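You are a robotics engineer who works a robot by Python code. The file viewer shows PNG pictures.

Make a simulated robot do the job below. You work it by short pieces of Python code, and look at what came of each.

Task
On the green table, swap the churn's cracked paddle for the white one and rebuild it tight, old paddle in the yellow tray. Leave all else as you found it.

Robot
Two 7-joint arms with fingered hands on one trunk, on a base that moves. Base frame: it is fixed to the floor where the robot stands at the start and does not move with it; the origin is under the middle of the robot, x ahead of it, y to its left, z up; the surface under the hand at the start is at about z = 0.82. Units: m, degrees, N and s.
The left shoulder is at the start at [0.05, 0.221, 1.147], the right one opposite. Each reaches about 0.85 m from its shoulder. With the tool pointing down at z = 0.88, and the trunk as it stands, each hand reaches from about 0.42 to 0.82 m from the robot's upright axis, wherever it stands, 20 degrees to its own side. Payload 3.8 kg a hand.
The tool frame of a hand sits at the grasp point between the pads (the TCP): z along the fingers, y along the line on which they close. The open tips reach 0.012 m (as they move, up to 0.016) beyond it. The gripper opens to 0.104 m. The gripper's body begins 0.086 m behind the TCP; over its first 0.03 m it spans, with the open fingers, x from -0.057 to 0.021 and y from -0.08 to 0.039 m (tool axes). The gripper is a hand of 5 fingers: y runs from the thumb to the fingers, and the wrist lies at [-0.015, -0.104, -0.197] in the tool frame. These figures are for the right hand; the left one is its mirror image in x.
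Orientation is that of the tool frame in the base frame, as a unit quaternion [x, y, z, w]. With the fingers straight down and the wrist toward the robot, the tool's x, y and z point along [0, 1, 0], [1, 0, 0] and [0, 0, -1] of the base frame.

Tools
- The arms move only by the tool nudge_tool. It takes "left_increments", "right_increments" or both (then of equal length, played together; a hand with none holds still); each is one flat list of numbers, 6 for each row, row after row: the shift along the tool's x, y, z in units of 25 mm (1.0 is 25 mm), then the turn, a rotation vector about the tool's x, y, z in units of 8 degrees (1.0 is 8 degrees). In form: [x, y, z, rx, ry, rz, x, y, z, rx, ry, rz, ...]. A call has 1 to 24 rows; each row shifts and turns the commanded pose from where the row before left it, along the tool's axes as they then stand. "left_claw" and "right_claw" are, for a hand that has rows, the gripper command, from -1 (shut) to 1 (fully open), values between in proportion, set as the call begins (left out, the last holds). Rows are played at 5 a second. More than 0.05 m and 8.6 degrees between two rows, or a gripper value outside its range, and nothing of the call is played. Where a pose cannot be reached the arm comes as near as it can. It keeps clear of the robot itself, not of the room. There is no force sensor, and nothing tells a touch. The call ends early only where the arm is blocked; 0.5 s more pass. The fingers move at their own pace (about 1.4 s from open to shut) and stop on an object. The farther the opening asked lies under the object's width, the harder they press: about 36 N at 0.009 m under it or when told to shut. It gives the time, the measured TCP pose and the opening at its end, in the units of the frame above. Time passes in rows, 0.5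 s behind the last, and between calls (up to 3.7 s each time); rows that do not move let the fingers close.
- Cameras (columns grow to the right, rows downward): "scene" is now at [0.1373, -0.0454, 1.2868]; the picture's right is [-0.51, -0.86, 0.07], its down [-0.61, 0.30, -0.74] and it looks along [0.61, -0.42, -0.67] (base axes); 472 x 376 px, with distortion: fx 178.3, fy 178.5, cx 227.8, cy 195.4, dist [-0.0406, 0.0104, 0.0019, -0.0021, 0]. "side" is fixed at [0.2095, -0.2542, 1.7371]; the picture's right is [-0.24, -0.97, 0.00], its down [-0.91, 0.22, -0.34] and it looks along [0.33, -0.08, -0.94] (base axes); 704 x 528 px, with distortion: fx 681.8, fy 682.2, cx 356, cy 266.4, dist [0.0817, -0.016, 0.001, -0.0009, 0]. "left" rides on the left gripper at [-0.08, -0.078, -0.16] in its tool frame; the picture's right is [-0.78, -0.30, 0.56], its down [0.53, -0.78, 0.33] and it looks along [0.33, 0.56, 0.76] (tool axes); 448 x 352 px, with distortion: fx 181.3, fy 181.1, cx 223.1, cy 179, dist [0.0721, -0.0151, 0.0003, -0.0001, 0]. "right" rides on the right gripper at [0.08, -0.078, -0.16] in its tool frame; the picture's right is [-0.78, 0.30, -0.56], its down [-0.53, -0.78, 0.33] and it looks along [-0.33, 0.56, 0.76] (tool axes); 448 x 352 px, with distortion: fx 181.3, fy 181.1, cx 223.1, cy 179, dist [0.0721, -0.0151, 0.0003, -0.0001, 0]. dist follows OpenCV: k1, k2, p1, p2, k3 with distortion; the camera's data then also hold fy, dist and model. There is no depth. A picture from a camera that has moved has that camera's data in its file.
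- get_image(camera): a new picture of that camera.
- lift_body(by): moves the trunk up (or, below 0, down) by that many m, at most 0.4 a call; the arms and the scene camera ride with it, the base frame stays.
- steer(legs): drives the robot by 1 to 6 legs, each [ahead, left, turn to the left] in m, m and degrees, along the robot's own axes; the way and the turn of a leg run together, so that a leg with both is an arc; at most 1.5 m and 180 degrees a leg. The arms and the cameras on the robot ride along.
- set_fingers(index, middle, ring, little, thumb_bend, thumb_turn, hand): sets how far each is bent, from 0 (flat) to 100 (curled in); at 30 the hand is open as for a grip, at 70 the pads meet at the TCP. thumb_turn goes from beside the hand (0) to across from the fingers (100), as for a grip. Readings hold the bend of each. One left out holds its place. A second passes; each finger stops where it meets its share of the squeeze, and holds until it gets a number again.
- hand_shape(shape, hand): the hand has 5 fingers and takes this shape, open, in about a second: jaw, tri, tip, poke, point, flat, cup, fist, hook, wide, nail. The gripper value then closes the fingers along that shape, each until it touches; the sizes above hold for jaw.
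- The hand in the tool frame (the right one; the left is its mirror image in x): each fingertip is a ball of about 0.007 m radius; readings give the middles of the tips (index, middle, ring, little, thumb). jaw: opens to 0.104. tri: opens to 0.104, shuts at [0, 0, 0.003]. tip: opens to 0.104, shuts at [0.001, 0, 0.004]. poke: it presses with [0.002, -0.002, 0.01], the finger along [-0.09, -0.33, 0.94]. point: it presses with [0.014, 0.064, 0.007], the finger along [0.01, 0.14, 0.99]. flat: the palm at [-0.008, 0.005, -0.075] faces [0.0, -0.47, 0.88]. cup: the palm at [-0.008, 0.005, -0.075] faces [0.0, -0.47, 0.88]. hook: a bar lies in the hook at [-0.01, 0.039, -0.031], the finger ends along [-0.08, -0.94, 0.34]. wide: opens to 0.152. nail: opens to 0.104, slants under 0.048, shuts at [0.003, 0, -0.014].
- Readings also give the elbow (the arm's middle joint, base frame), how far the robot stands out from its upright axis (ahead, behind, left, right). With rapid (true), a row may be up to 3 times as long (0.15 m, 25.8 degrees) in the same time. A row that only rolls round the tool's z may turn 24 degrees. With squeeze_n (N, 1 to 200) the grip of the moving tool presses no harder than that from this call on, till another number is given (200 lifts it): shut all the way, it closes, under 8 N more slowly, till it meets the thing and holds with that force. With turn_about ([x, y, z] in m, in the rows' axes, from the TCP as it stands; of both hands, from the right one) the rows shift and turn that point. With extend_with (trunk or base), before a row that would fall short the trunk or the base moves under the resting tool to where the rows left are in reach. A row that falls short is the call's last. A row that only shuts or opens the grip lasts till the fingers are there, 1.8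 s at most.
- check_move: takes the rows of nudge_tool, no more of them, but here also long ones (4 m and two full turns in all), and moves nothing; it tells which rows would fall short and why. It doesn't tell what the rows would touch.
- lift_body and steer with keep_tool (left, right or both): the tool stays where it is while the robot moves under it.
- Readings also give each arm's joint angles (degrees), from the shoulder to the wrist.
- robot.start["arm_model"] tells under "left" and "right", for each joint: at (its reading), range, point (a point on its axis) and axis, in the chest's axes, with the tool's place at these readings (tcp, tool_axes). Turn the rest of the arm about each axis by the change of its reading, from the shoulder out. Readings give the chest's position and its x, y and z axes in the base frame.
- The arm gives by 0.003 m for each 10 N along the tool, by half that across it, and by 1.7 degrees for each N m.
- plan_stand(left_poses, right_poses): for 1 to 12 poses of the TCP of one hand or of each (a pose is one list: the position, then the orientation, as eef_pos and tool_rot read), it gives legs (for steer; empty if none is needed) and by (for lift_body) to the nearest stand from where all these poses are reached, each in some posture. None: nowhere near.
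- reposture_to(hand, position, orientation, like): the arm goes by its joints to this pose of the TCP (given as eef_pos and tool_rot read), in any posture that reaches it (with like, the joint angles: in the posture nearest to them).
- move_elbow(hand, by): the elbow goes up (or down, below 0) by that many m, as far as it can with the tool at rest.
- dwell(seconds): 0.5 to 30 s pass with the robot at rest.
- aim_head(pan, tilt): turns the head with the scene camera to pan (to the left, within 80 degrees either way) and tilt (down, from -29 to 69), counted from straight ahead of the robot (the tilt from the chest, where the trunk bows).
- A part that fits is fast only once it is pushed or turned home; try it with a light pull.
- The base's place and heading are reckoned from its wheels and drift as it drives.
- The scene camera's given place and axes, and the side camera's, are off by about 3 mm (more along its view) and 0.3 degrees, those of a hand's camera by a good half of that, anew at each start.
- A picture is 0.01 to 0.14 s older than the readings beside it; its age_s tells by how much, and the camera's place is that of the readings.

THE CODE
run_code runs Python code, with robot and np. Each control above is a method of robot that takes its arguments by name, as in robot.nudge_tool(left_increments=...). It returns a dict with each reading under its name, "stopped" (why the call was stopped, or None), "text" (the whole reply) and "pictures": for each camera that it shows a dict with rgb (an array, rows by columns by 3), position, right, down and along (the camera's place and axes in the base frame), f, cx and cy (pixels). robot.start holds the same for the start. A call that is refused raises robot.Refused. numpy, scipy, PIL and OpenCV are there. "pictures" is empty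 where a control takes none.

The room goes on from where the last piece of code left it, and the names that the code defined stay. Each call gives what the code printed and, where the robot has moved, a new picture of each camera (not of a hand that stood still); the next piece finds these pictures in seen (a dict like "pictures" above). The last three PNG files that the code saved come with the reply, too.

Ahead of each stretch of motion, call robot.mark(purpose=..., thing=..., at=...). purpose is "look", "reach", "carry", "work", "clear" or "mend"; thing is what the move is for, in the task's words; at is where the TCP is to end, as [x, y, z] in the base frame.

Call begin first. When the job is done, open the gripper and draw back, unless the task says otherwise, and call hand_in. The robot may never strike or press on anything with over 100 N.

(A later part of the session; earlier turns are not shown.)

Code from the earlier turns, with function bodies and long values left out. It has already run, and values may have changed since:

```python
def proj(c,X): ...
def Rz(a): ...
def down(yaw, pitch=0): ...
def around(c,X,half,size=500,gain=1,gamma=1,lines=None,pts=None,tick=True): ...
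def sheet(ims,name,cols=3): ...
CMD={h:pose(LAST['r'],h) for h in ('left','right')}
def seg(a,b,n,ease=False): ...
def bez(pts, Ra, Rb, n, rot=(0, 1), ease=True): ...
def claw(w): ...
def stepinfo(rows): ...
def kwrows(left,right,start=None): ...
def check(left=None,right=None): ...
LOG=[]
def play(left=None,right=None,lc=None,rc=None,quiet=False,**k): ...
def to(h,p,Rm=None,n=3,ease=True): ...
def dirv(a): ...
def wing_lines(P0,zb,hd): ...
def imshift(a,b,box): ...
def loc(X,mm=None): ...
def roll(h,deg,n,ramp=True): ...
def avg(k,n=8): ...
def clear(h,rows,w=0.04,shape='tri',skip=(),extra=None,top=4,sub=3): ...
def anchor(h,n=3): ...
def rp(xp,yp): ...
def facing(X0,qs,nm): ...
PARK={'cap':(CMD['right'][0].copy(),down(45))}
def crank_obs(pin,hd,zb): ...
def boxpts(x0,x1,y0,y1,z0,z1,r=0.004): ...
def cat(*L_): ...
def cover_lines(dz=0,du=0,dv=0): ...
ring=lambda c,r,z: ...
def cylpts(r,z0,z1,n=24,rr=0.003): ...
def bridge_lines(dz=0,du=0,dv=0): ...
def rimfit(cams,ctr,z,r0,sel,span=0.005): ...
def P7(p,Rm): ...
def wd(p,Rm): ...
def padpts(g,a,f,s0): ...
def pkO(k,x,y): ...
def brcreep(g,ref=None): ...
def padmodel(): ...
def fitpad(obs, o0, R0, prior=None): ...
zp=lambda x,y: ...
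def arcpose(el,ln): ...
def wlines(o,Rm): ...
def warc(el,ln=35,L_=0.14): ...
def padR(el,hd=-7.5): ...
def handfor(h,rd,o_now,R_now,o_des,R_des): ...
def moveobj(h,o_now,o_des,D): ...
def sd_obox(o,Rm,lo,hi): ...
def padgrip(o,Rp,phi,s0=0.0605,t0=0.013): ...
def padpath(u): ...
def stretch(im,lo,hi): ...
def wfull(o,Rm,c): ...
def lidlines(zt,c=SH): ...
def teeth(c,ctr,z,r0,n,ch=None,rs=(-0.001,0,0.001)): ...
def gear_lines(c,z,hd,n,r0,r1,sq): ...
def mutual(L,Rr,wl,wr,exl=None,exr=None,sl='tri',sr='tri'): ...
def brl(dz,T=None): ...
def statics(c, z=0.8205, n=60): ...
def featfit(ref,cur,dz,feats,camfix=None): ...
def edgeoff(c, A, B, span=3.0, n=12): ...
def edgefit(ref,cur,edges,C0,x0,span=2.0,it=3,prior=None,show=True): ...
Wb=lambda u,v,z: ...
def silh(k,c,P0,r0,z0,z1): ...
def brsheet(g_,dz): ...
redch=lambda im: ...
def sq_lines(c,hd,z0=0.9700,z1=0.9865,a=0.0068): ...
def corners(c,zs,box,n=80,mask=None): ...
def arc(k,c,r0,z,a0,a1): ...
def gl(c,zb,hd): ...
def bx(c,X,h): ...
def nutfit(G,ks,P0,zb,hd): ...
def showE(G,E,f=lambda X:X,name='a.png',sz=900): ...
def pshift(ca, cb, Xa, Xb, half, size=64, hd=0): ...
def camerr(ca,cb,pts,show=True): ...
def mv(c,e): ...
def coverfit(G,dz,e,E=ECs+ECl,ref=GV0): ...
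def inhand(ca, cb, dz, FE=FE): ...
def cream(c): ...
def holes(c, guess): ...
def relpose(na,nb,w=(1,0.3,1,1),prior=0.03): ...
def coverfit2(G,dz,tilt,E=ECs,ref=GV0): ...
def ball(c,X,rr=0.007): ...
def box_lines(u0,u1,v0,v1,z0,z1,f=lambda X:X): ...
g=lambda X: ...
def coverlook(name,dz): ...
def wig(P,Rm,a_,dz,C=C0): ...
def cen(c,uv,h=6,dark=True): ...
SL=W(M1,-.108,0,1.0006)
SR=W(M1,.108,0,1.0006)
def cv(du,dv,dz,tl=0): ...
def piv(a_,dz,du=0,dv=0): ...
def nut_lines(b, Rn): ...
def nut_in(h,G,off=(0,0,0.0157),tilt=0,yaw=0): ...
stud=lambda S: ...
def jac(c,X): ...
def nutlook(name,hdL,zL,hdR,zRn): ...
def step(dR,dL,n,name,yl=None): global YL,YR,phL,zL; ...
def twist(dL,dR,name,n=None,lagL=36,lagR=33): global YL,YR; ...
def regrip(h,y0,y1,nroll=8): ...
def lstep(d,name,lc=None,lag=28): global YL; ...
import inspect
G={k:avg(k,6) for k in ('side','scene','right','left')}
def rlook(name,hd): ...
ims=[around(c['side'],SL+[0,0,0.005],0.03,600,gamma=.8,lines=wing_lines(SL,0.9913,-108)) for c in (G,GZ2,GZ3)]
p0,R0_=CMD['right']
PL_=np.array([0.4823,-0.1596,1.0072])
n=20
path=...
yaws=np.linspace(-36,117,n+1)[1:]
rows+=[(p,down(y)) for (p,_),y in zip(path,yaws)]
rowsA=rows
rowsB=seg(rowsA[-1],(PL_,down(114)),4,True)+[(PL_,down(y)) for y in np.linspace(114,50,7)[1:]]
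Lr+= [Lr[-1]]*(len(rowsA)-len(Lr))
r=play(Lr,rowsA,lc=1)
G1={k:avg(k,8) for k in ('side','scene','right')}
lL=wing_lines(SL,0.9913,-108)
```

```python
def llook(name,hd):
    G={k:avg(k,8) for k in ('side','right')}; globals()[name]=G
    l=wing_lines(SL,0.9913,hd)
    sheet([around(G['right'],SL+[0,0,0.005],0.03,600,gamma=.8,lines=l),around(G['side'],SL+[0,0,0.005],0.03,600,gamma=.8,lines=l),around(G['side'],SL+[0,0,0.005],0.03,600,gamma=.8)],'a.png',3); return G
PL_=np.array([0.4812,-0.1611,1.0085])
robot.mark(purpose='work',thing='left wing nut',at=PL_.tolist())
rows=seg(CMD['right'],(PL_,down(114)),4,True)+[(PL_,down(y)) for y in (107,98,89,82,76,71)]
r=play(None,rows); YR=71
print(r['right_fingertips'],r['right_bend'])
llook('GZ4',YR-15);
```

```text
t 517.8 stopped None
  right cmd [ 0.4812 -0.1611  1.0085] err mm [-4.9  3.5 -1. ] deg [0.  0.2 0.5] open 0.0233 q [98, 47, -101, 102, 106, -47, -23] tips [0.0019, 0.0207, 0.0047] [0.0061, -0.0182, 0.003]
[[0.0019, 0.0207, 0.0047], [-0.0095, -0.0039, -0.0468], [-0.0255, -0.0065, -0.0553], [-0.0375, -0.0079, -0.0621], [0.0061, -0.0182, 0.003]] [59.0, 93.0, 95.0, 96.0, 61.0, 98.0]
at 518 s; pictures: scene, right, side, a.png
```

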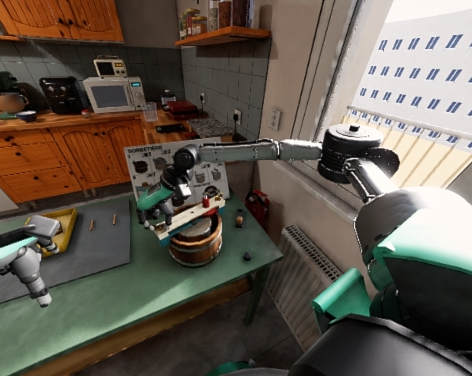

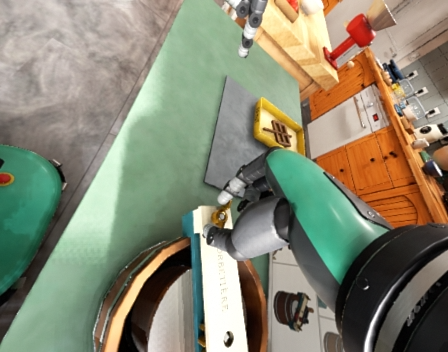

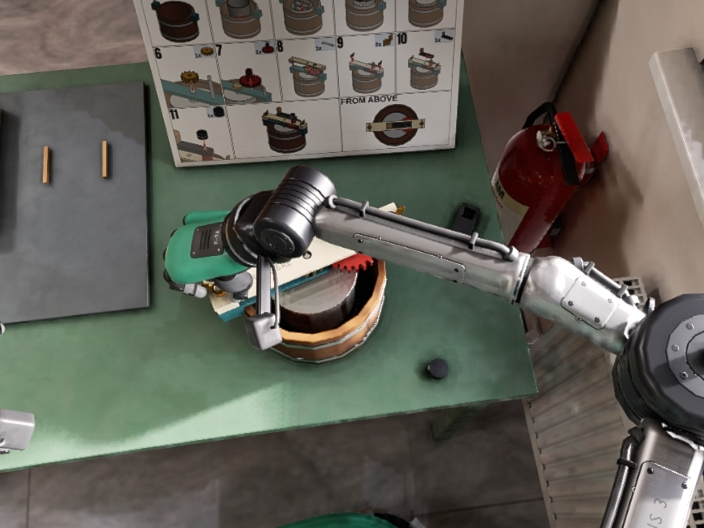

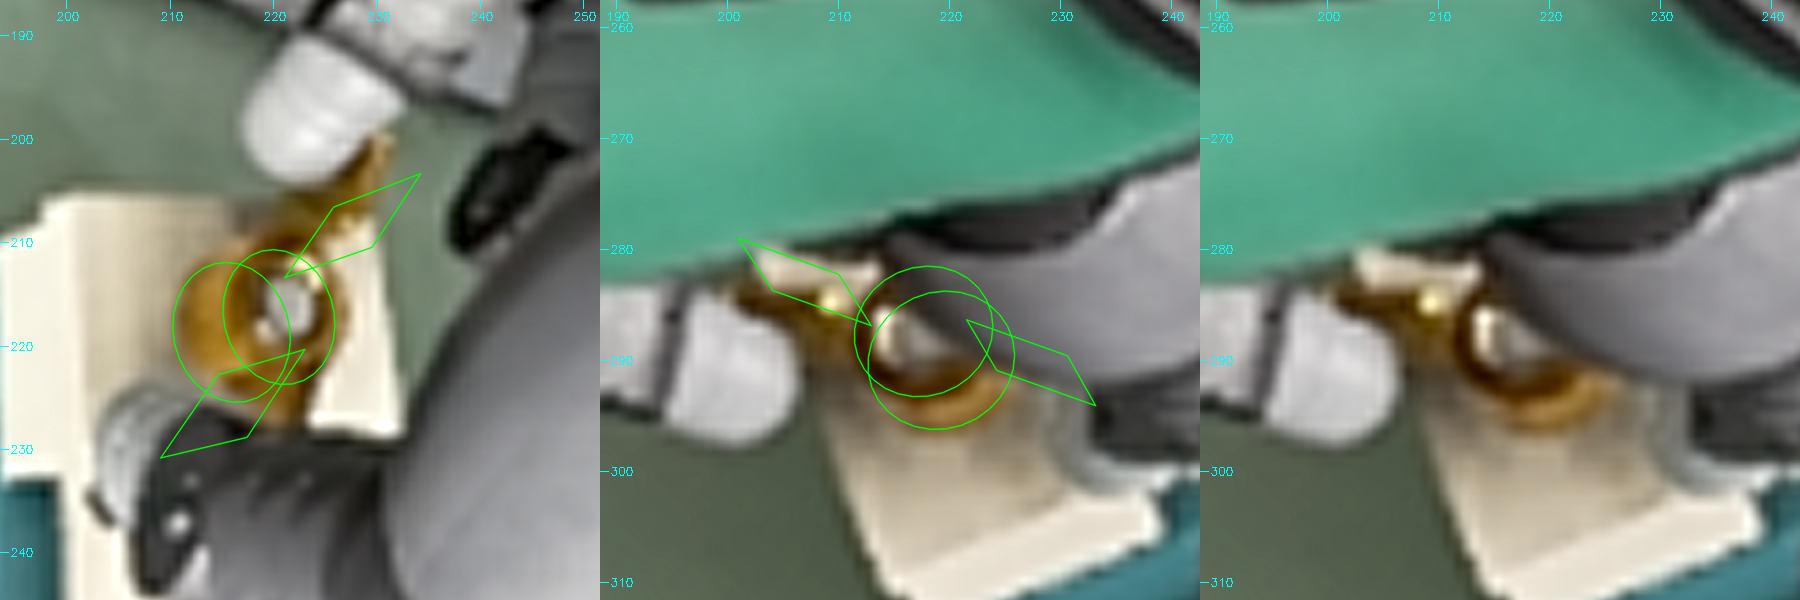

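```python
robot.mark(purpose='mend',thing='left wing nut',at=[0.482,-0.160,1.032])
p=CMD['right'][0]; d=dirv(161)*0.008
P2=np.array([0.4820,-0.1600,1.033])
rows=[(p+d*0.6,down(71)),(p+d,down(71)),(p+d+[0,0,0.008],down(72)),(p+d+[0,0,0.018],down(77))]
rows+=seg(rows[-1],(P2,down(116)),5,False)
rows[4]=(rows[4][0]+[0,0,0.003],rows[4][1]); rows[5]=(rows[5][0]+[0,0,0.003],rows[5][1]); rows[6]=(rows[6][0]+[0,0,0.002],rows[6][1])
print(stepinfo(kwrows(None,rows)['right_increments']))
r=play(None,rows,rc=claw(0.019)); YR=116
print(r['right_fingertips'],r['right_bend'])
llook('GZ5',-108);
```

```text
(9, np.float64(10.0), np.float64(7.8))
t 520.1 stopped None
  right cmd [ 0.482 -0.16   1.033] err mm [-0.1  2.5 -1.8] deg [ 0.2 -0.3 -0.2] open 0.0197 q [94, 34, -91, 79, 126, -78, -75] tips [0.0, 0.0161, 0.0034] [0.0004, -0.0178, 0.0031]
[[0.0, 0.0161, 0.0034], [-0.0095, -0.0039, -0.0468], [-0.0255, -0.0065, -0.0553], [-0.0359, -0.0083, -0.062], [0.0004, -0.0178, 0.0031]] [63.0, 93.0, 95.0, 96.0, 63.0, 100.0]
at 520 s; pictures: scene, right, side, a.png
```

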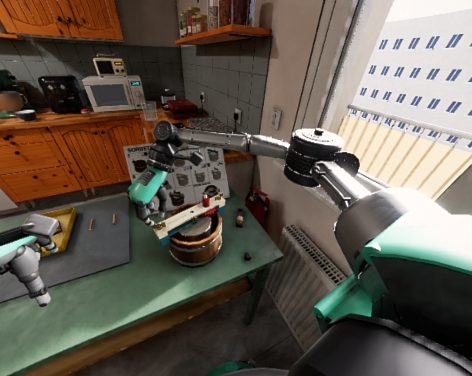

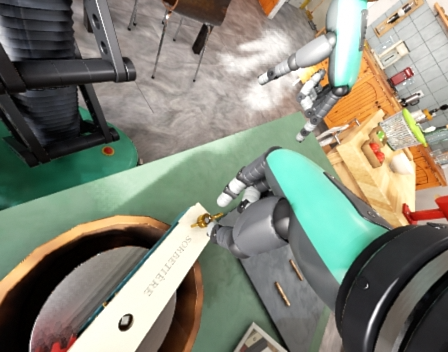

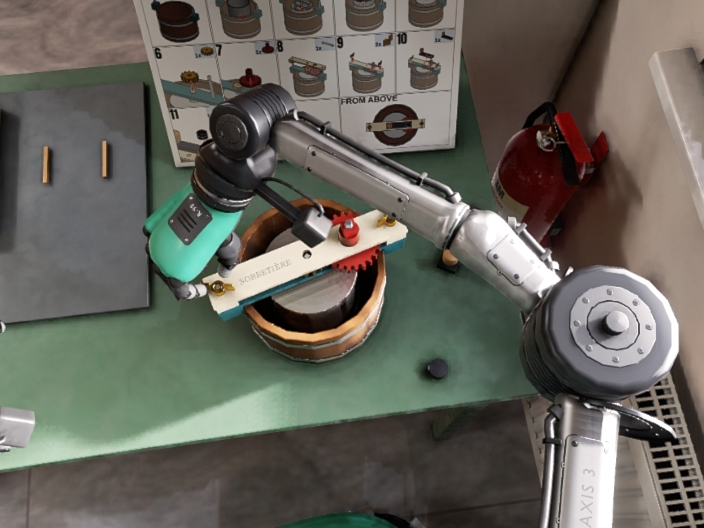

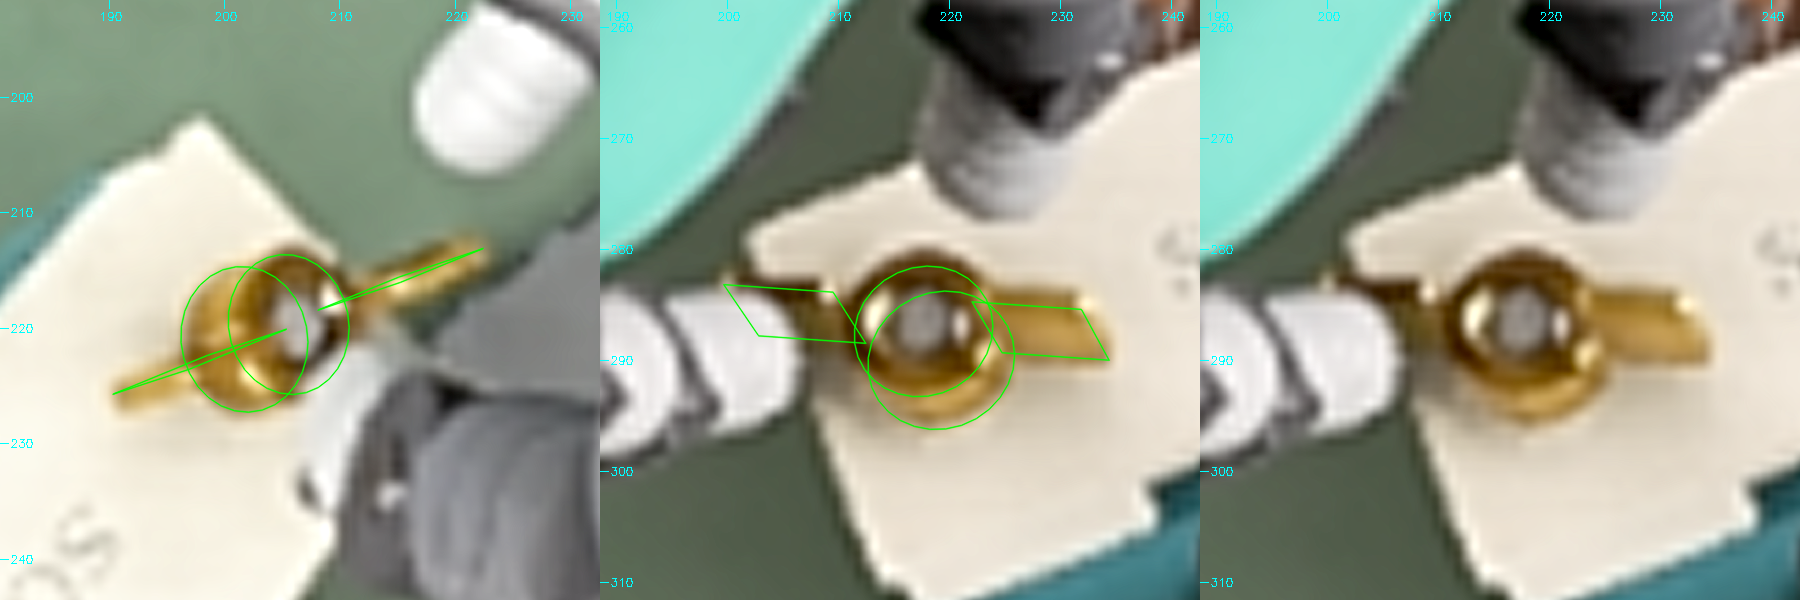

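```python
for nm,box in (('nutL',(208,281,240,300)),('text',(245,258,295,285)),('hole',(296,246,320,264)),('hub',(336,214,362,248)),('nutR',(378,218,408,240)),('tubfront',(280,335,350,365)),('cap',(420,355,452,385))):
    try: print(nm,imshift(G1['side']['rgb'],GZ5['side']['rgb'],box))
    except Exception as e: print(nm,'fail')
print(jac(GZ5['side'],SL))
for nm,c in (('G',G['right']),('GZ1',GZ1['right']),('GZ2',GZ2['right']),('GZ3',GZ3['right'])):
    print(nm,proj(c,SR+[0,0,0.002]))
print(proj(GZ4['right'],SL+[0,0,0.002]))
```

```text
nutL (array([-0.62, -1.1 ], dtype=float32), 0.976)
text (array([-1.17, -0.47], dtype=float32), 0.994)
hole (array([-0.15, -0.23], dtype=float32), 0.847)
hub (array([-0.13, -0.05], dtype=float32), 0.996)
nutR (array([-0.19,  0.35], dtype=float32), 0.955)
tubfront (array([-0.45, -0.35], dtype=float32), 0.954)
cap (array([0.02, 0.01], dtype=float32), 1.0)
[[-0.15009368 -0.87851556 -0.16930982]
 [-0.8148922   0.20068845 -0.27639248]]
G [[217.89728056 213.09325365]]
GZ1 [[218.13315296 213.59328312]]
GZ2 [[218.95425371 212.39038115]]
GZ3 [[219.46144556 213.86163   ]]
[[221.47294033 216.77970206]]
at 520 s; pictures: none, as the robot has not moved
```

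```python
SL=np.array([0.4835,-0.1587,1.0006]); SR=np.array([0.5196,-0.3715,1.0006])
PL_=np.array([0.4827,-0.1604,1.0072])
robot.mark(purpose='work',thing='left wing nut',at=PL_.tolist())
rows=seg(CMD['right'],(PL_,down(113)),4,True)+[(PL_,down(y)) for y in (106,98,92,87)]
r=play(None,rows); YR=87
print(r['right_fingertips'],r['right_bend'])
llook('GZ6',-108);
```

```text
t 522.2 stopped None
  right cmd [ 0.4827 -0.1604  1.0072] err mm [-0.2  2.3 -1.1] deg [0.  0.  0.1] open 0.0205 q [96, 43, -98, 94, 117, -55, -46] tips [0.0007, 0.0179, 0.0039] [-0.0038, -0.0195, 0.0035]
[[0.0007, 0.0179, 0.0039], [-0.0095, -0.0039, -0.0468], [-0.0255, -0.0065, -0.0553], [-0.0359, -0.0083, -0.062], [-0.0038, -0.0195, 0.0035]] [62.0, 93.0, 95.0, 96.0, 63.0, 100.0]
at 522 s; pictures: scene, right, side, a.png
```

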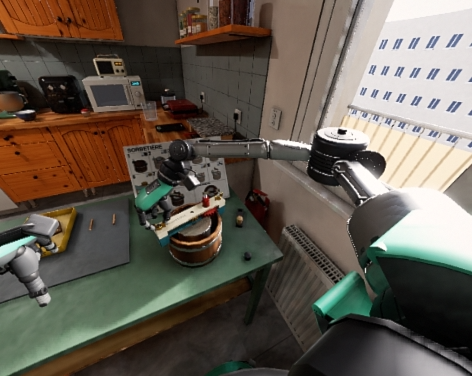

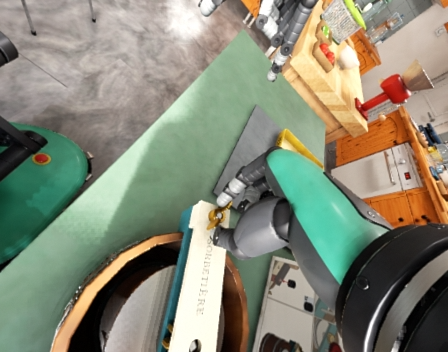

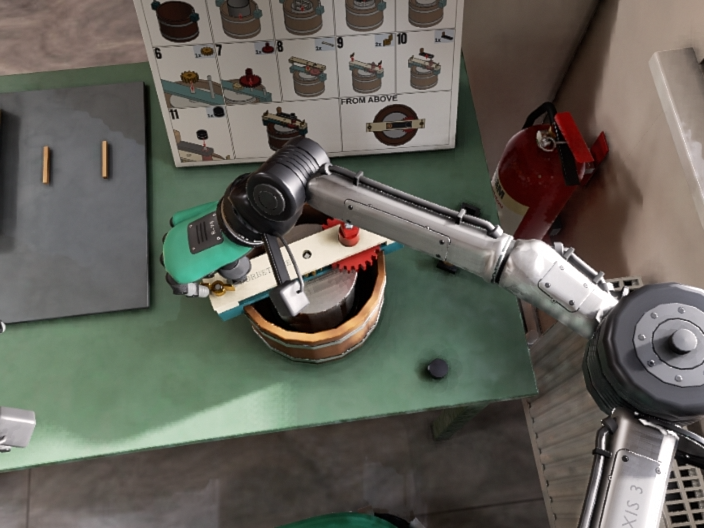

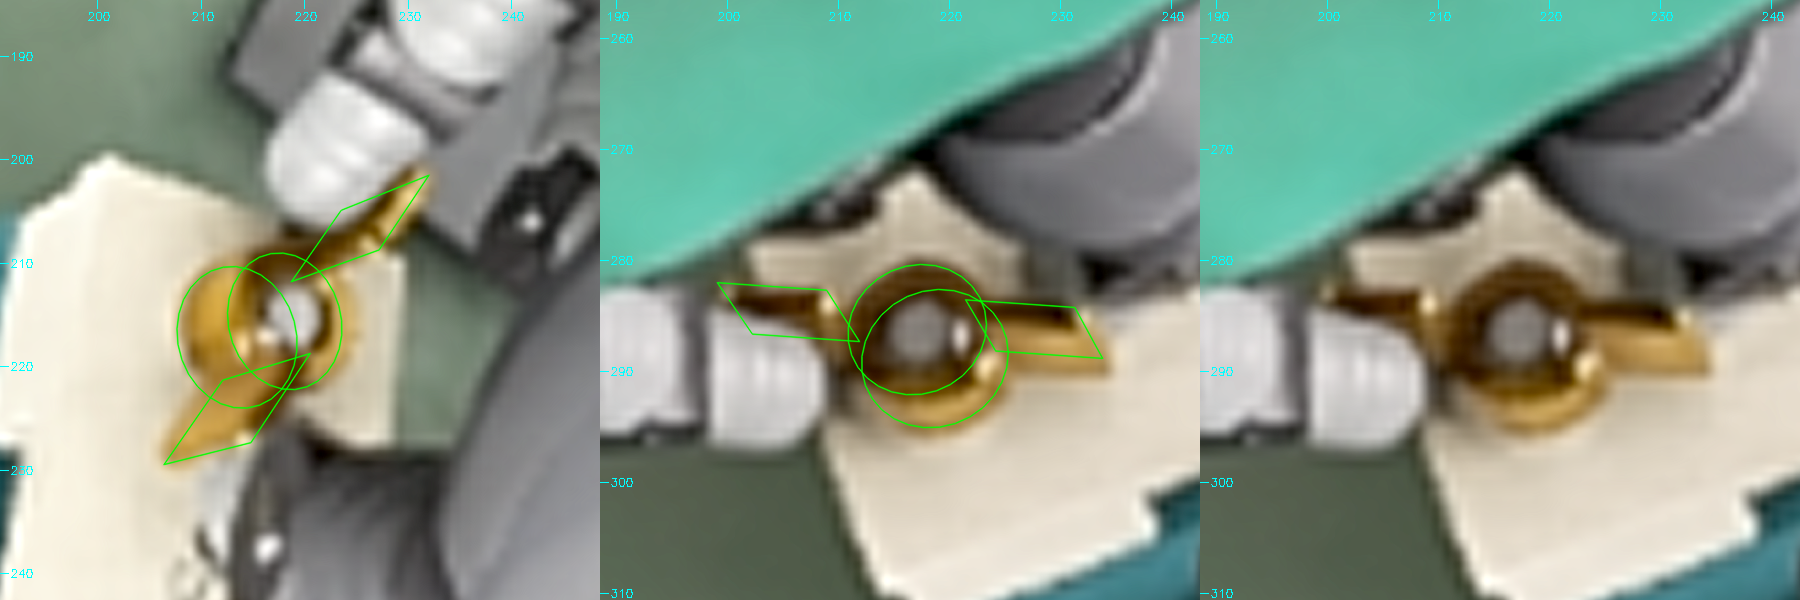

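```python
r=play(None,roll('right',-9,3)); YR-=9
print(r['right_fingertips'],r['right_bend'])
llook('GZ7',-108);
```

```text
t 523.3 stopped None
  right cmd [ 0.4827 -0.1604  1.0072] err mm [-1.4  2.1 -1.9] deg [-0.1  0.4  1. ] open 0.0206 q [97, 45, -100, 98, 112, -51, -35] tips [0.0007, 0.0179, 0.0039] [-0.0057, -0.0187, 0.0034]
[[0.0007, 0.0179, 0.0039], [-0.0095, -0.0039, -0.0468], [-0.0255, -0.0065, -0.0553], [-0.0359, -0.0083, -0.062], [-0.0057, -0.0187, 0.0034]] [62.0, 93.0, 95.0, 96.0, 63.0, 100.0]
at 523 s; pictures: scene, right, side, a.png
```

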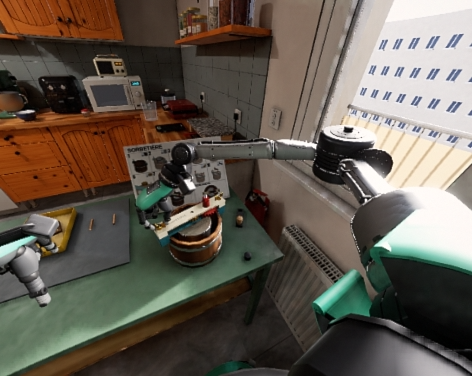

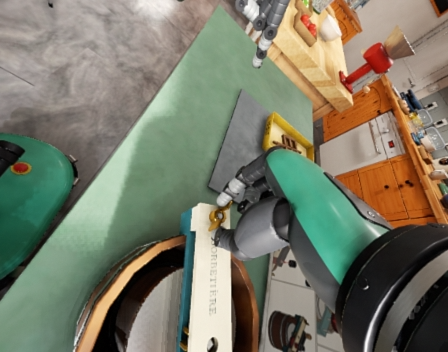

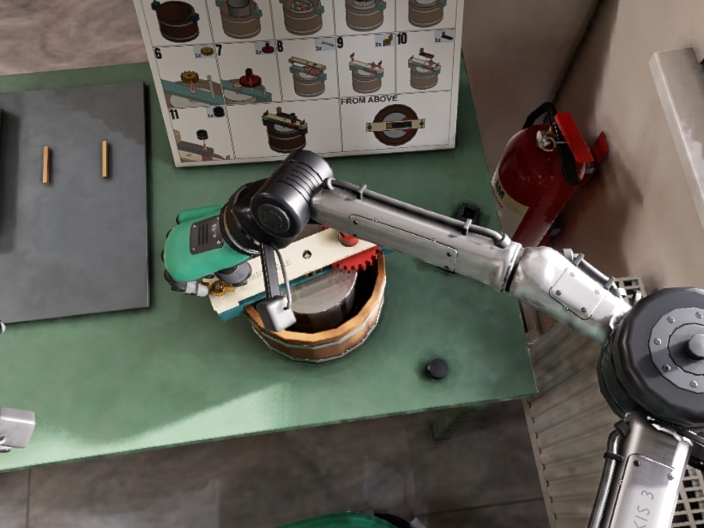

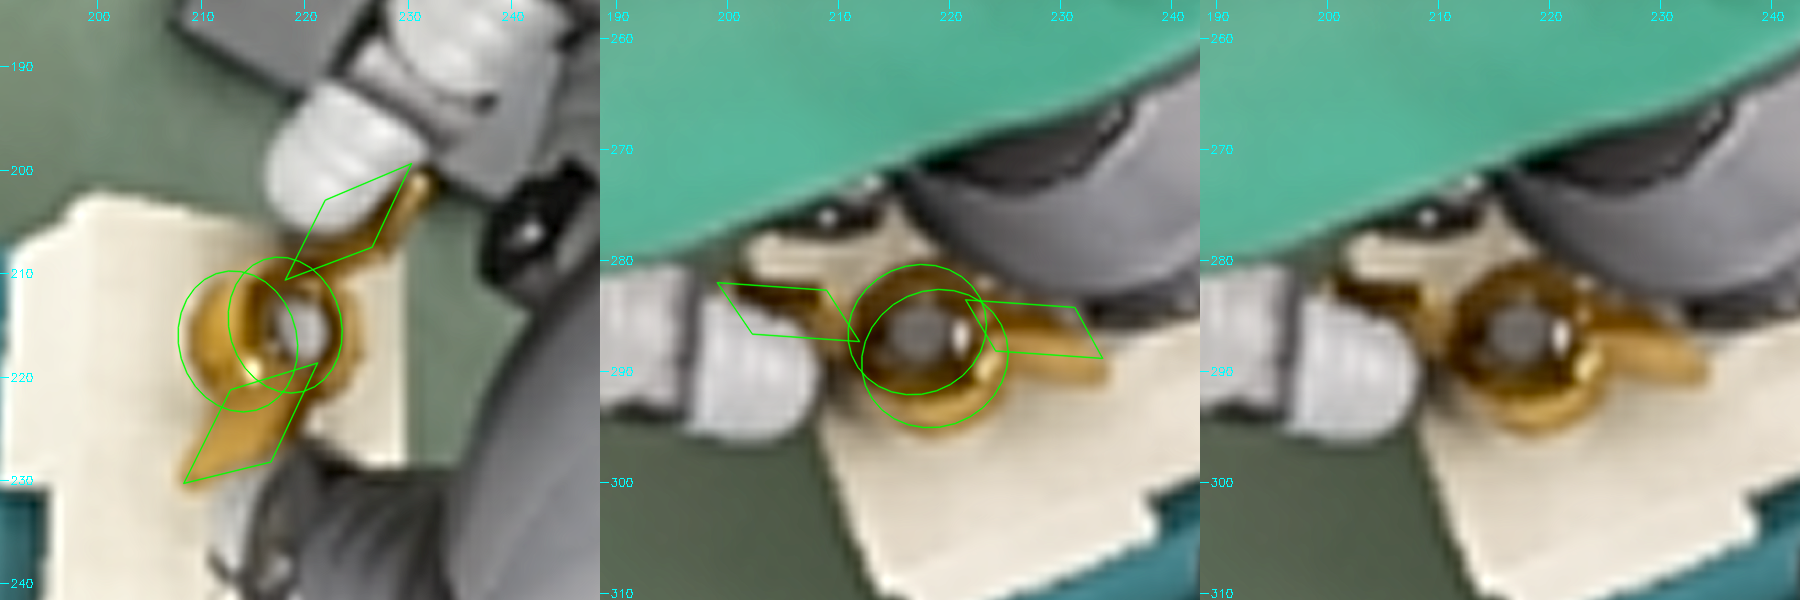

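```python
r=play(None,roll('right',-13,4)); YR-=13
print(r['right_fingertips'],r['right_bend'])
llook('GZ8',-122);
```

```text
t 524.6 stopped None
  right cmd [ 0.4827 -0.1604  1.0072] err mm [-3.   3.6 -2.6] deg [0.4 0.3 1.1] open 0.018 q [102, 47, -106, 104, 103, -44, -15] tips [0.0026, 0.0147, 0.0043] [-0.0126, -0.0192, 0.0014]
[[0.0026, 0.0147, 0.0043], [-0.0093, -0.0044, -0.0518], [-0.0246, -0.0065, -0.0605], [-0.0359, -0.0078, -0.0654], [-0.0126, -0.0192, 0.0014]] [64.0, 96.0, 98.0, 99.0, 64.0, 100.0]
at 525 s; pictures: scene, right, side, a.png
```

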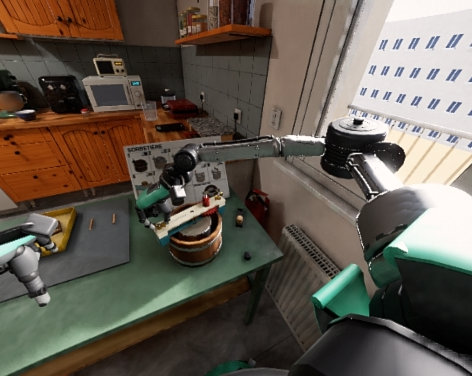

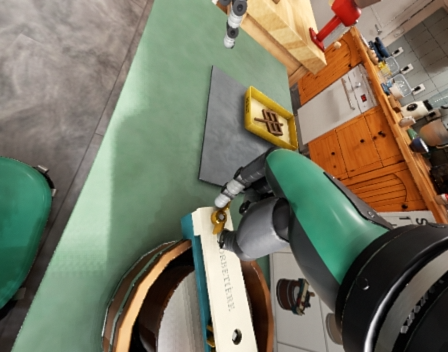

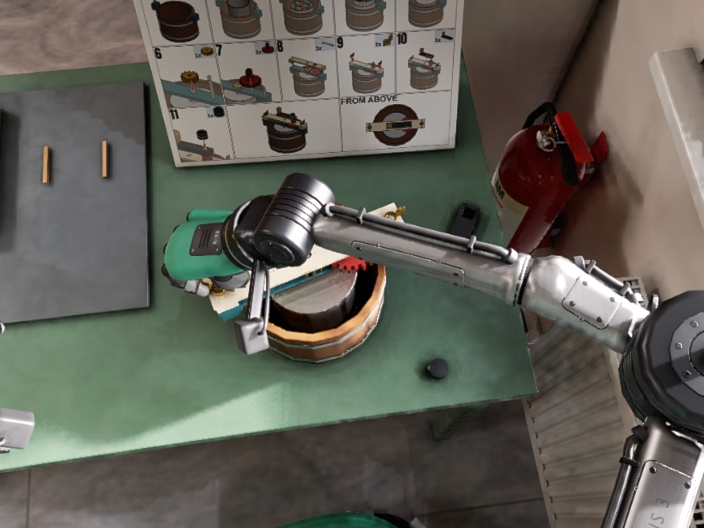

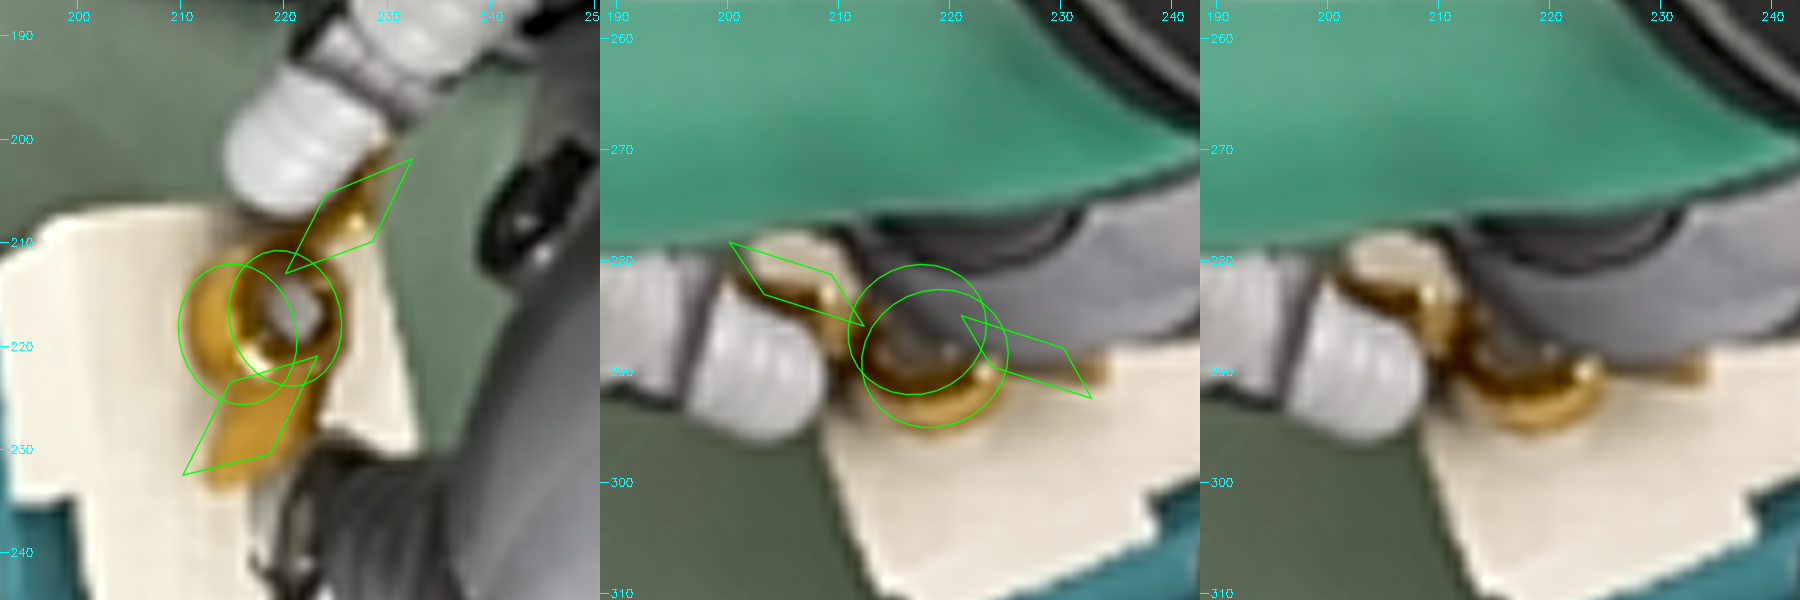

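```python
for l in LOG:
    if l[1]=='right' and np.linalg.norm(l[2][0][:2]-SR[:2])<0.06 and l[2][0][2]>0.99:
        Rm=l[2][1]; yaw=np.degrees(np.arctan2(Rm[1,1],Rm[0,1]))
        print(l[0],l[2][0].round(4),int(round(yaw)),l[3].round(1),l[4].round(2))
```

```text
12.5 [ 0.5217 -0.3722  1.034 ] -50 [-0.9  1.1  0.4] [ 0.15 -0.07  0.24]
13.8 [ 0.52   -0.3717  1.0035] -50 [ 0.4 -0.6  1.9] [ 0.15 -0.07  0.24]
15.9 [ 0.52   -0.3717  1.0035] -50 [ 1.1 -0.9  4.5] [-0.17 -0.55 -0.01]
17.6 [ 0.52   -0.3717  1.0035] -50 [-0.9 -0.3  3.1] [ 0.19 -0.18  0.24]
18.5 [ 0.52   -0.3717  1.0012] -50 [0.2 1.1 1.8] [0.39 0.14 0.24]
20.2 [ 0.52   -0.3717  1.0012] -50 [ 0.3 -0.1  1.7] [ 0.32 -0.01  0.25]
22.8 [ 0.52   -0.3717  1.002 ] 4 [ 0.6 -0.3  0.9] [-0.01 -0.16 -0.35]
26.0 [ 0.52   -0.3717  1.003 ] 70 [0.7 0.2 0.2] [-0.01 -0.18  0.3 ]
31.9 [ 0.4907 -0.382   1.0113] 50 [-1.7 -0.8  0.1] [-0.07  0.15  0.27]
38.1 [ 0.5075 -0.4111  1.0133] 50 [ 0.9 -0.5  0.7] [0.04 0.11 0.27]
42.9 [ 0.5136 -0.3882  1.0148] 50 [-0.9 -0.2  1.4] [-0.11  0.04  0.27]
47.0 [ 0.5136 -0.3882  1.0148] 50 [0.3 1.5 1.3] [-0.11  0.04  0.27]
48.4 [ 0.52   -0.3717  1.011 ] 68 [ 0.5  1.1 -0.1] [-0.32 -0.05 -0.04]
49.2 [ 0.52   -0.3724  1.011 ] 62 [ 0.2  0.2 -0.6] [ 0.1  -0.34  0.09]
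52.4 [ 0.52   -0.3724  1.011 ] 62 [-0.5  0.8 -0.1] [ 0.05 -0.09  0.09]
53.7 [ 0.52   -0.3724  1.017 ] 62 [-1.4  0.9 -1.1] [ 0.05 -0.09  0.09]
95.2 [ 0.5114 -0.3184  1.033 ] -110 [ 1.6 -1.5  0.7] [ 0.21 -0.15 -0.04]
95.9 [ 0.5105 -0.3186  1.0335] -110 [ 0.5 -1.1  0.7] [ 0.19 -0.27  0.19]
97.0 [ 0.5105 -0.3186  1.0335] -110 [1.3 0.2 1. ] [ 0.17 -0.38  0.3 ]
99.2 [ 0.5105 -0.3186  1.0335] -20 [2.5 3.6 0.2] [ 0.2  -0.28  0.21]
102.5 [ 0.5105 -0.3186  1.0615] -70 [-0.8 -1.1  0.5] [-0.07 -0.25  0.04]
106.3 [ 0.5098 -0.3187  1.0345] -70 [-0.4 -1.1  0.5] [-0.07 -0.25  0.15]
108.0 [ 0.5098 -0.3187  1.0345] -70 [ 0.4 -0.3  1.7] [-0.17 -0.38  0.15]
110.3 [ 0.5098 -0.3187  1.0345] -10 [0.1 4.2 1. ] [-0.01 -0.16  0.02]
111.2 [ 0.5098 -0.3187  1.0345] -10 [ 0.4 -0.5  0.9] [ 0.16 -0.01  0.18]
113.4 [ 0.5098 -0.3187  1.0345] 80 [-0.1 -1.1  1.3] [-0.02 -0.23  0.13]
115.6 [ 0.5098 -0.3187  1.0365] 165 [-1.7 -1.8  0.3] [ 0.16 -0.02  0.21]
116.4 [ 0.5098 -0.3187  1.0405] 165 [-0.6 -1.5 -3. ] [0.09 0.07 0.05]
120.1 [ 0.5098 -0.3187  1.037 ] -100 [-1.3 -0.8  1.2] [ 0.1  -0.12  0.02]
121.6 [ 0.5098 -0.3187  1.037 ] -100 [-0.5 -3.3 -0.6] [ 0.23 -0.02  0.13]
126.1 [ 0.5098 -0.3187  1.037 ] 165 [-0.8 -2.7 -0.4] [0.45 0.35 0.37]
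127.0 [ 0.5098 -0.3187  1.0405] 165 [-0.3 -2.3 -3.6] [0.11 0.23 0.62]
130.6 [ 0.5098 -0.319   1.0455] 165 [-1.2 -1.5 -7.9] [0.02 0.16 0.62]
133.9 [ 0.5098 -0.319   1.0455] 165 [-1.4 -1.  -7. ] [0.02 0.16 0.62]
134.9 [ 0.5095 -0.3195  1.0495] 165 [ -0.6  -0.9 -11.2] [0.18 0.14 0.62]
139.6 [ 0.5095 -0.32    1.0385] -162 [-0.6 -1.4 -0.6] [0.11 0.35 0.39]
143.8 [ 0.5095 -0.3205  1.0375] -100 [-1.3 -1.4  1.3] [-0.01 -0.11 -0.1 ]
145.5 [ 0.5095 -0.3205  1.0375] -100 [-2.1 -2.1 -0.1] [0.   0.   0.13]
149.8 [ 0.5095 -0.3205  1.0385] -162 [-3.2 -0.1 -0.4] [0.29 0.21 0.39]
156.1 [ 0.5089 -0.3218  1.0385] -100 [-1.6 -3.1  0.3] [0.01 0.11 0.24]
157.8 [ 0.5089 -0.3218  1.0385] -100 [-0.8 -3.8  0.7] [0.01 0.11 0.24]
162.4 [ 0.5073 -0.3204  1.042 ] -162 [-1.1  0.8 -0.8] [0.39 0.14 0.48]
163.5 [ 0.5065 -0.3199  1.046 ] -162 [-1.3 -0.2 -2.6] [0.27 0.37 0.55]
167.7 [ 0.5108 -0.3175  1.0385] -100 [-0.8 -1.8  1.3] [0.   0.   0.24]
169.5 [ 0.5108 -0.3175  1.0385] -100 [-0.8 -1.9  0.8] [0.12 0.1  0.13]
174.1 [ 0.5108 -0.3175  1.044 ] -162 [-0.3 -2.1 -0.3] [0.04 0.25 0.39]
176.1 [ 0.5108 -0.3175  1.04  ] 78 [-1.4 -2.3  2.8] [0.14 0.22 0.18]
177.3 [ 0.5113 -0.3168  1.0385] 78 [-1.  -1.7  1.8] [0.14 0.22 0.52]
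178.2 [ 0.5113 -0.3168  1.0435] 78 [-0.2 -2.9  0.1] [0.04 0.34 0.52]
178.9 [ 0.5113 -0.3168  1.0435] 78 [-0.1 -2.9  0.1] [0.14 0.22 0.52]
179.6 [ 0.5113 -0.3168  1.0485] 78 [-0.5 -2.9 -1.2] [0.14 0.22 0.52]
182.1 [ 0.5112 -0.3168  1.0375] -100 [-2.  -1.2  2.8] [-0.1   0.12  0.02]
183.8 [ 0.5112 -0.3168  1.0375] -100 [-1.3 -1.7  2.1] [-0.09  0.24  0.36]
184.5 [ 0.5112 -0.3168  1.0375] -100 [-1.2 -1.7  2.1] [-0.09  0.24  0.36]
185.6 [ 0.5112 -0.3168  1.0375] -100 [-1.3 -1.7  1.8] [-0.09  0.24  0.24]
188.7 [ 0.511  -0.3163  1.045 ] 78 [-1.9 -2.3  2.8] [0.02 0.23 0.18]
198.1 [ 0.4738 -0.3345  1.0208] 113 [0.5 0.3 0.2] [ 0.02 -0.11 -0.33]
199.8 [ 0.4738 -0.3345  1.0208] 113 [0.2 0.2 0.2] [ 0.02 -0.11 -0.33]
200.8 [ 0.4738 -0.3345  1.0268] 113 [-0.5 -0.1  2.2] [ 0.05 -0.22 -0.33]
217.2 [ 0.5225 -0.3936  1.065 ] 78 [-0.6  0.1  0.3] [-0.16 -0.44 -0.4 ]
219.1 [ 0.5105 -0.3186  1.002 ] 78 [ 1.1  1.  -0.5] [-0.28 -0.43 -0.29]
220.8 [ 0.5105 -0.3186  1.002 ] 78 [ 0.5  0.5 -1. ] [-0.15 -0.33 -0.29]
222.3 [ 0.5105 -0.3186  1.018 ] 78 [0.9 0.3 0.1] [-0.14 -0.22 -0.29]
373.6 [ 0.5116 -0.3199  1.0732] 71 [-1.6  0.8 -0.8] [-0.11  0.02 -0.21]
374.9 [ 0.5115 -0.3195  1.0587] 71 [ 0.   0.2 -0.1] [-0.02  0.12 -0.21]
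376.5 [ 0.5115 -0.3195  1.0167] 71 [-0.8  0.7  1.4] [-0.13  0.14 -0.21]
377.7 [ 0.5115 -0.3194  1.0047] 73 [0.1 0.7 0.6] [-0.26  0.14 -0.24]
378.9 [ 0.5115 -0.3194  0.9987] 73 [0.3 1.  2.4] [-0.07 -0.12 -0.12]
418.9 [ 0.5201 -0.3713  1.0215] 72 [-0.4  0.3 -1. ] [-0.13 -0.1  -0.17]
422.1 [ 0.5201 -0.3717  1.0119] 72 [-0.5  0.  -0.8] [-0.13 -0.1  -0.17]
424.7 [ 0.5201 -0.3717  1.0101] -58 [-0.3 -0.1  1.5] [ 0.27 -0.52 -0.42]
427.3 [ 0.5201 -0.3717  1.0143] -58 [ 0.5 -0.7 -2.4] [ 0.03 -0.11 -0.2 ]
432.4 [ 0.4991 -0.4107  1.01  ] 50 [-0.3  1.3 -0.1] [-0.12 -0.32 -0.5 ]
436.7 [ 0.4885 -0.4058  1.0083] 50 [-1.5  0.1 -0.4] [-0.12 -0.32 -0.24]
439.4 [ 0.5104 -0.3802  1.0078] 50 [-2.3 -0.  -1.6] [-0.04 -0.11  0.01]
441.8 [ 0.4857 -0.4024  1.0072] 50 [ 1.2  0.3 -0.2] [ 0.1  -0.4  -0.24]
444.3 [ 0.5102 -0.3805  1.0067] 50 [ 0.4  1.6 -1.7] [-0.08 -0.22  0.01]
446.5 [ 0.5202 -0.3715  1.0062] 76 [-1.2  0.7 -1.3] [-0.24 -0.09 -0.25]
450.6 [ 0.5202 -0.3715  1.0062] 26 [-1.2  1.2 -1.8] [-0.06 -0.1  -0.01]
453.0 [ 0.5202 -0.3715  1.0062] -4 [ 0.4  1.6 -1.4] [-0.24  0.09 -0.13]
455.4 [ 0.5202 -0.3715  1.0062] -34 [-1.5  1.8 -1.3] [-0.3  -0.16 -0.05]
457.7 [ 0.5202 -0.3715  1.0062] -59 [ 0.   1.3 -2.6] [-0.08 -0.14 -0.15]
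459.5 [ 0.5202 -0.3715  1.0062] -79 [-0.4  1.8 -1.9] [-0.08 -0.35 -0.22]
464.0 [ 0.5202 -0.372   1.0072] 72 [-0.2  0.9 -1.4] [-0.23  0.04 -0.06]
465.5 [ 0.5202 -0.372   1.0072] 42 [-0.7  1.5 -0.3] [-0.05 -0.1  -0.16]
467.2 [ 0.5202 -0.372   1.0072] 12 [ 0.2  0.1 -0.5] [-0.07 -0.09 -0.07]
468.8 [ 0.5202 -0.372   1.0072] -23 [-0.9  2.4 -1.4] [ 0.22 -0.13 -0.  ]
470.3 [ 0.5202 -0.372   1.0072] -55 [-0.9  1.6 -2.2] [-0.14  0.07 -0.34]
471.7 [ 0.5202 -0.372   1.0072] -84 [-0.4  1.5 -2.2] [ 0.01 -0.23  0.07]
476.7 [ 0.5202 -0.372   1.0072] 64 [-0.3  1.1 -1.9] [ 0.11 -0.03 -0.02]
478.9 [ 0.5202 -0.372   1.0072] 32 [ 0.1  0.6 -2.1] [-0.1   0.06  0.26]
480.2 [ 0.5202 -0.372   1.0072] 22 [-0.4  0.1 -2.5] [-0.16 -0.03  0.17]
481.5 [ 0.5202 -0.372   1.0072] 4 [ 0.1  0.4 -2.4] [-0.01  0.16  0.46]
482.6 [ 0.5202 -0.372   1.0072] -11 [ 0.1  0.6 -2.2] [ 0.07 -0.09  0.45]
484.1 [ 0.5202 -0.372   1.0072] -20 [-0.2  2.8 -2.9] [ 0.04 -0.25  0.37]
488.7 [ 0.5202 -0.372   1.0392] 78 [-0.1  0.7 -0.4] [-0.02 -0.23 -0.06]
504.8 [ 0.5205 -0.3723  1.0072] -19 [-0.5  2.6 -2.5] [-0.12 -0.23  0.45]
505.9 [ 0.5205 -0.3723  1.0072] -25 [ 0.   0.9 -0.7] [ 0.11 -0.61  0.66]
507.3 [ 0.5205 -0.3723  1.0072] -37 [-1.6  0.5 -1. ] [-0.05 -0.41  1.26]
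508.8 [ 0.5205 -0.3723  1.0072] -55 [-1.4  1.4 -1.5] [-0.01 -0.36  1.47]
510.1 [ 0.5205 -0.3723  1.0072] -65 [ 1.6  1.2 -0.7] [ 0.02 -0.11  1.82]
at 525 s; pictures: none, as the robot has not moved
```

```python
p,Rm=CMD['right']; piv=p+Rm@np.array([0,-0.019,0]); piv[2]=p[2]
rows=[(piv+Rz(a)@(p-piv),Rz(a)@Rm) for a in (-2.5,-5.5,-8)]
r=play(None,rows,squeeze_n=36); YR-=8
print(r['right_fingertips'],r['right_bend'])
llook('GZ9',-122);
```

```text
t 525.7 stopped None
  right cmd [ 0.485  -0.1617  1.0072] err mm [-1.8  3.9 -3.5] deg [0.3 0.  1.4] open 0.0183 q [104, 47, -108, 106, 95, -41, -1] tips [0.0026, 0.0147, 0.0043] [-0.0143, -0.018, 0.0007]
[[0.0026, 0.0147, 0.0043], [-0.0091, -0.0043, -0.0557], [-0.0249, -0.0066, -0.0622], [-0.0353, -0.0071, -0.0683], [-0.0143, -0.018, 0.0007]] [64.0, 99.0, 100.0, 100.0, 64.0, 100.0]
at 526 s; pictures: scene, right, side, a.png
```

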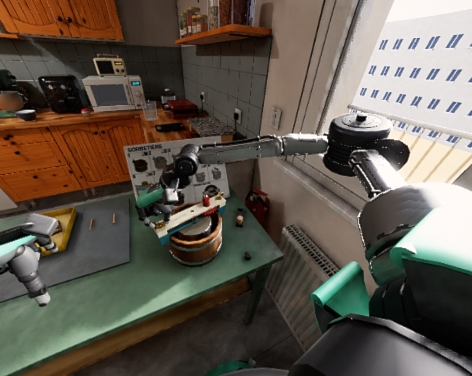

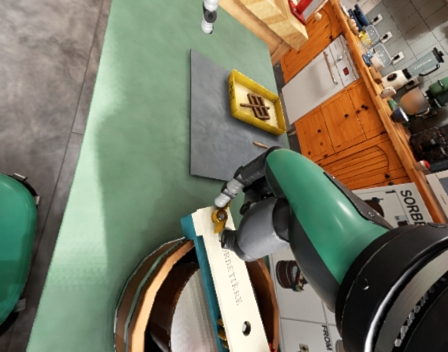

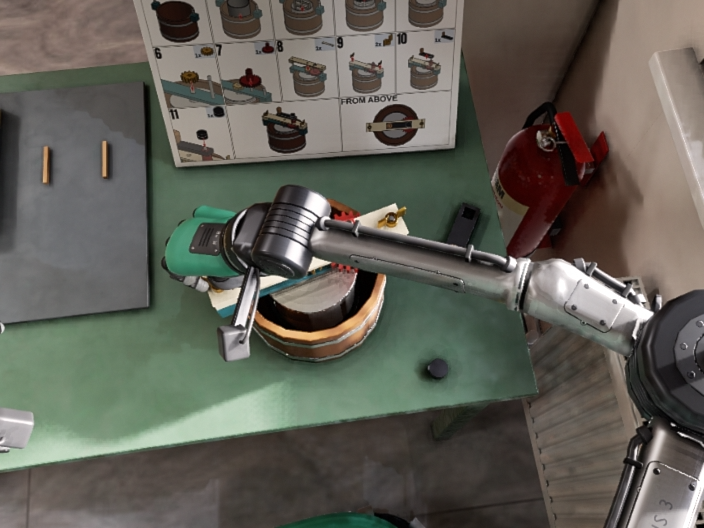

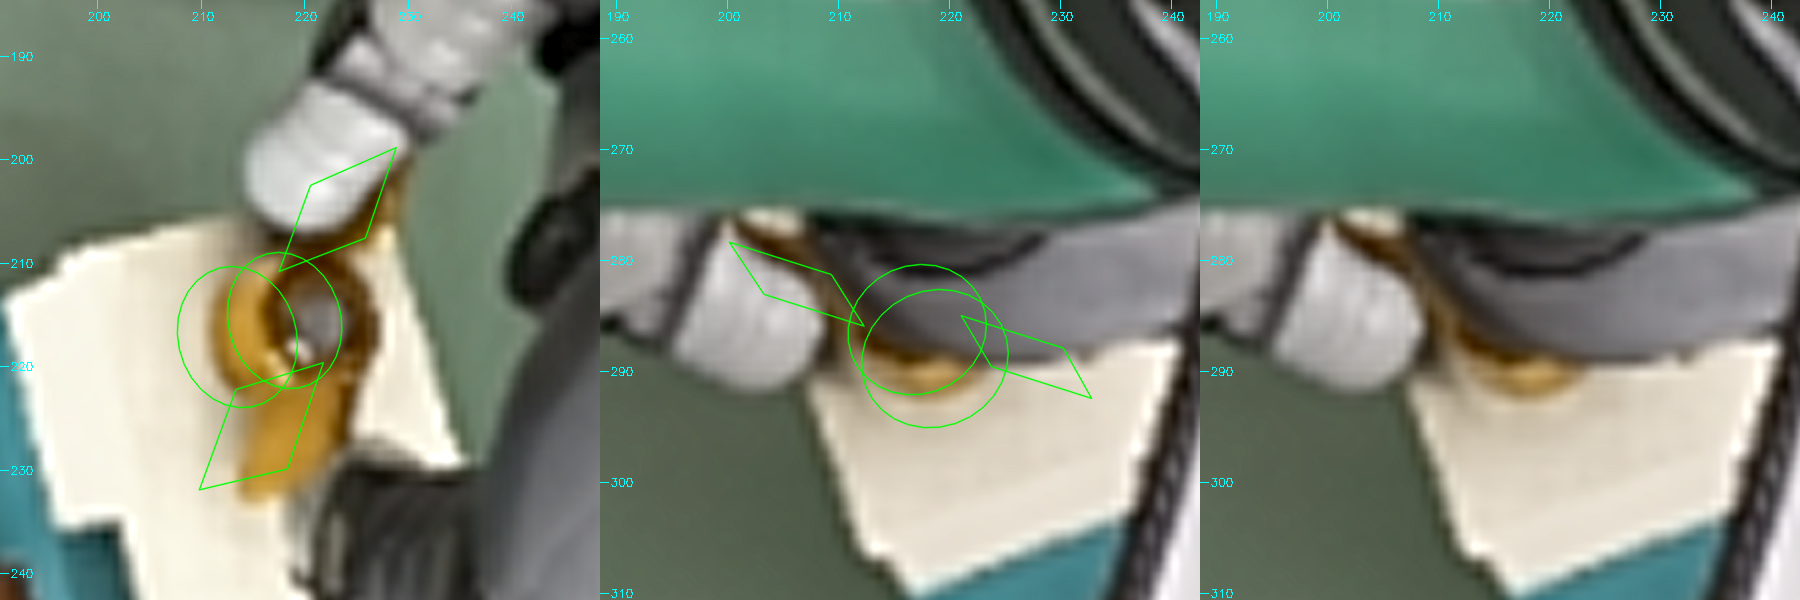

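```python
p,Rm=CMD['right']; Pc=np.array([0.4843,-0.1606,1.0072])
rows=[(p*.6+Pc*.4,down(63)),(Pc,down(71)),(Pc,down(85)),(Pc,down(97)),(Pc+[0,0,0.008],down(100)),(Pc+[0,0,0.022],down(100))]
PK=PARK['crank'][0]; Pa=np.r_[PK[:2],0.93]
path=bez([rows[-1][0],Pc+[0,-0.01,0.09],[0.51,-0.33,1.11],[0.5385,-0.49,1.10],[0.5385,-0.49,1.03],Pa],down(100),down(52),17,ease=False)
rows+=path
check(None,rows)
clear('right',rows[5:],0.02,'tip',top=6)
clear('right',[rows[-1],rows[-1]],0.104,'tri',top=4)
print([np.round(p_,3).tolist() for p_,_ in path])
```

```text
{'right_increments': (23, np.float64(33.4), np.float64(14.0))}
every row is in reach
right fingertips at the last pose, as now bent (base frame): [[0.545, -0.471, 0.925], [0.542, -0.493, 0.985], [0.554, -0.504, 0.991], [0.562, -0.512, 0.997], [0.538, -0.506, 0.928]]
right clear: [('nutLs', 7, 'finger', 0.0), ('nutLh', 18, 'finger', 0.0), ('studL', 20, 'finger', 0.0), ('cover', 27, 'finger', 0.0), ('pin', 47, 'finger', 7.3), ('bridge', 51, 'finger', 0.0)]
right clear: [('cover', 46, 'finger', 0.0), ('bridge', 47, 'finger', 0.0), ('lugR', 48, 'finger', 0.0), ('nutRs', 53, 'finger', 0.0)]
[[0.485, -0.168, 1.047], [0.487, -0.185, 1.062], [0.491, -0.208, 1.073], [0.495, -0.236, 1.082], [0.501, -0.267, 1.087], [0.506, -0.3, 1.09], [0.511, -0.333, 1.09], [0.517, -0.365, 1.087], [0.522, -0.394, 1.081], [0.526, -0.42, 1.072], [0.53, -0.442, 1.06], [0.533, -0.46, 1.046], [0.536, -0.473, 1.028], [0.537, -0.481, 1.008], [0.538, -0.485, 0.984], [0.538, -0.486, 0.958], [0.538, -0.486, 0.93]]
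at 526 s; pictures: scene, side
```

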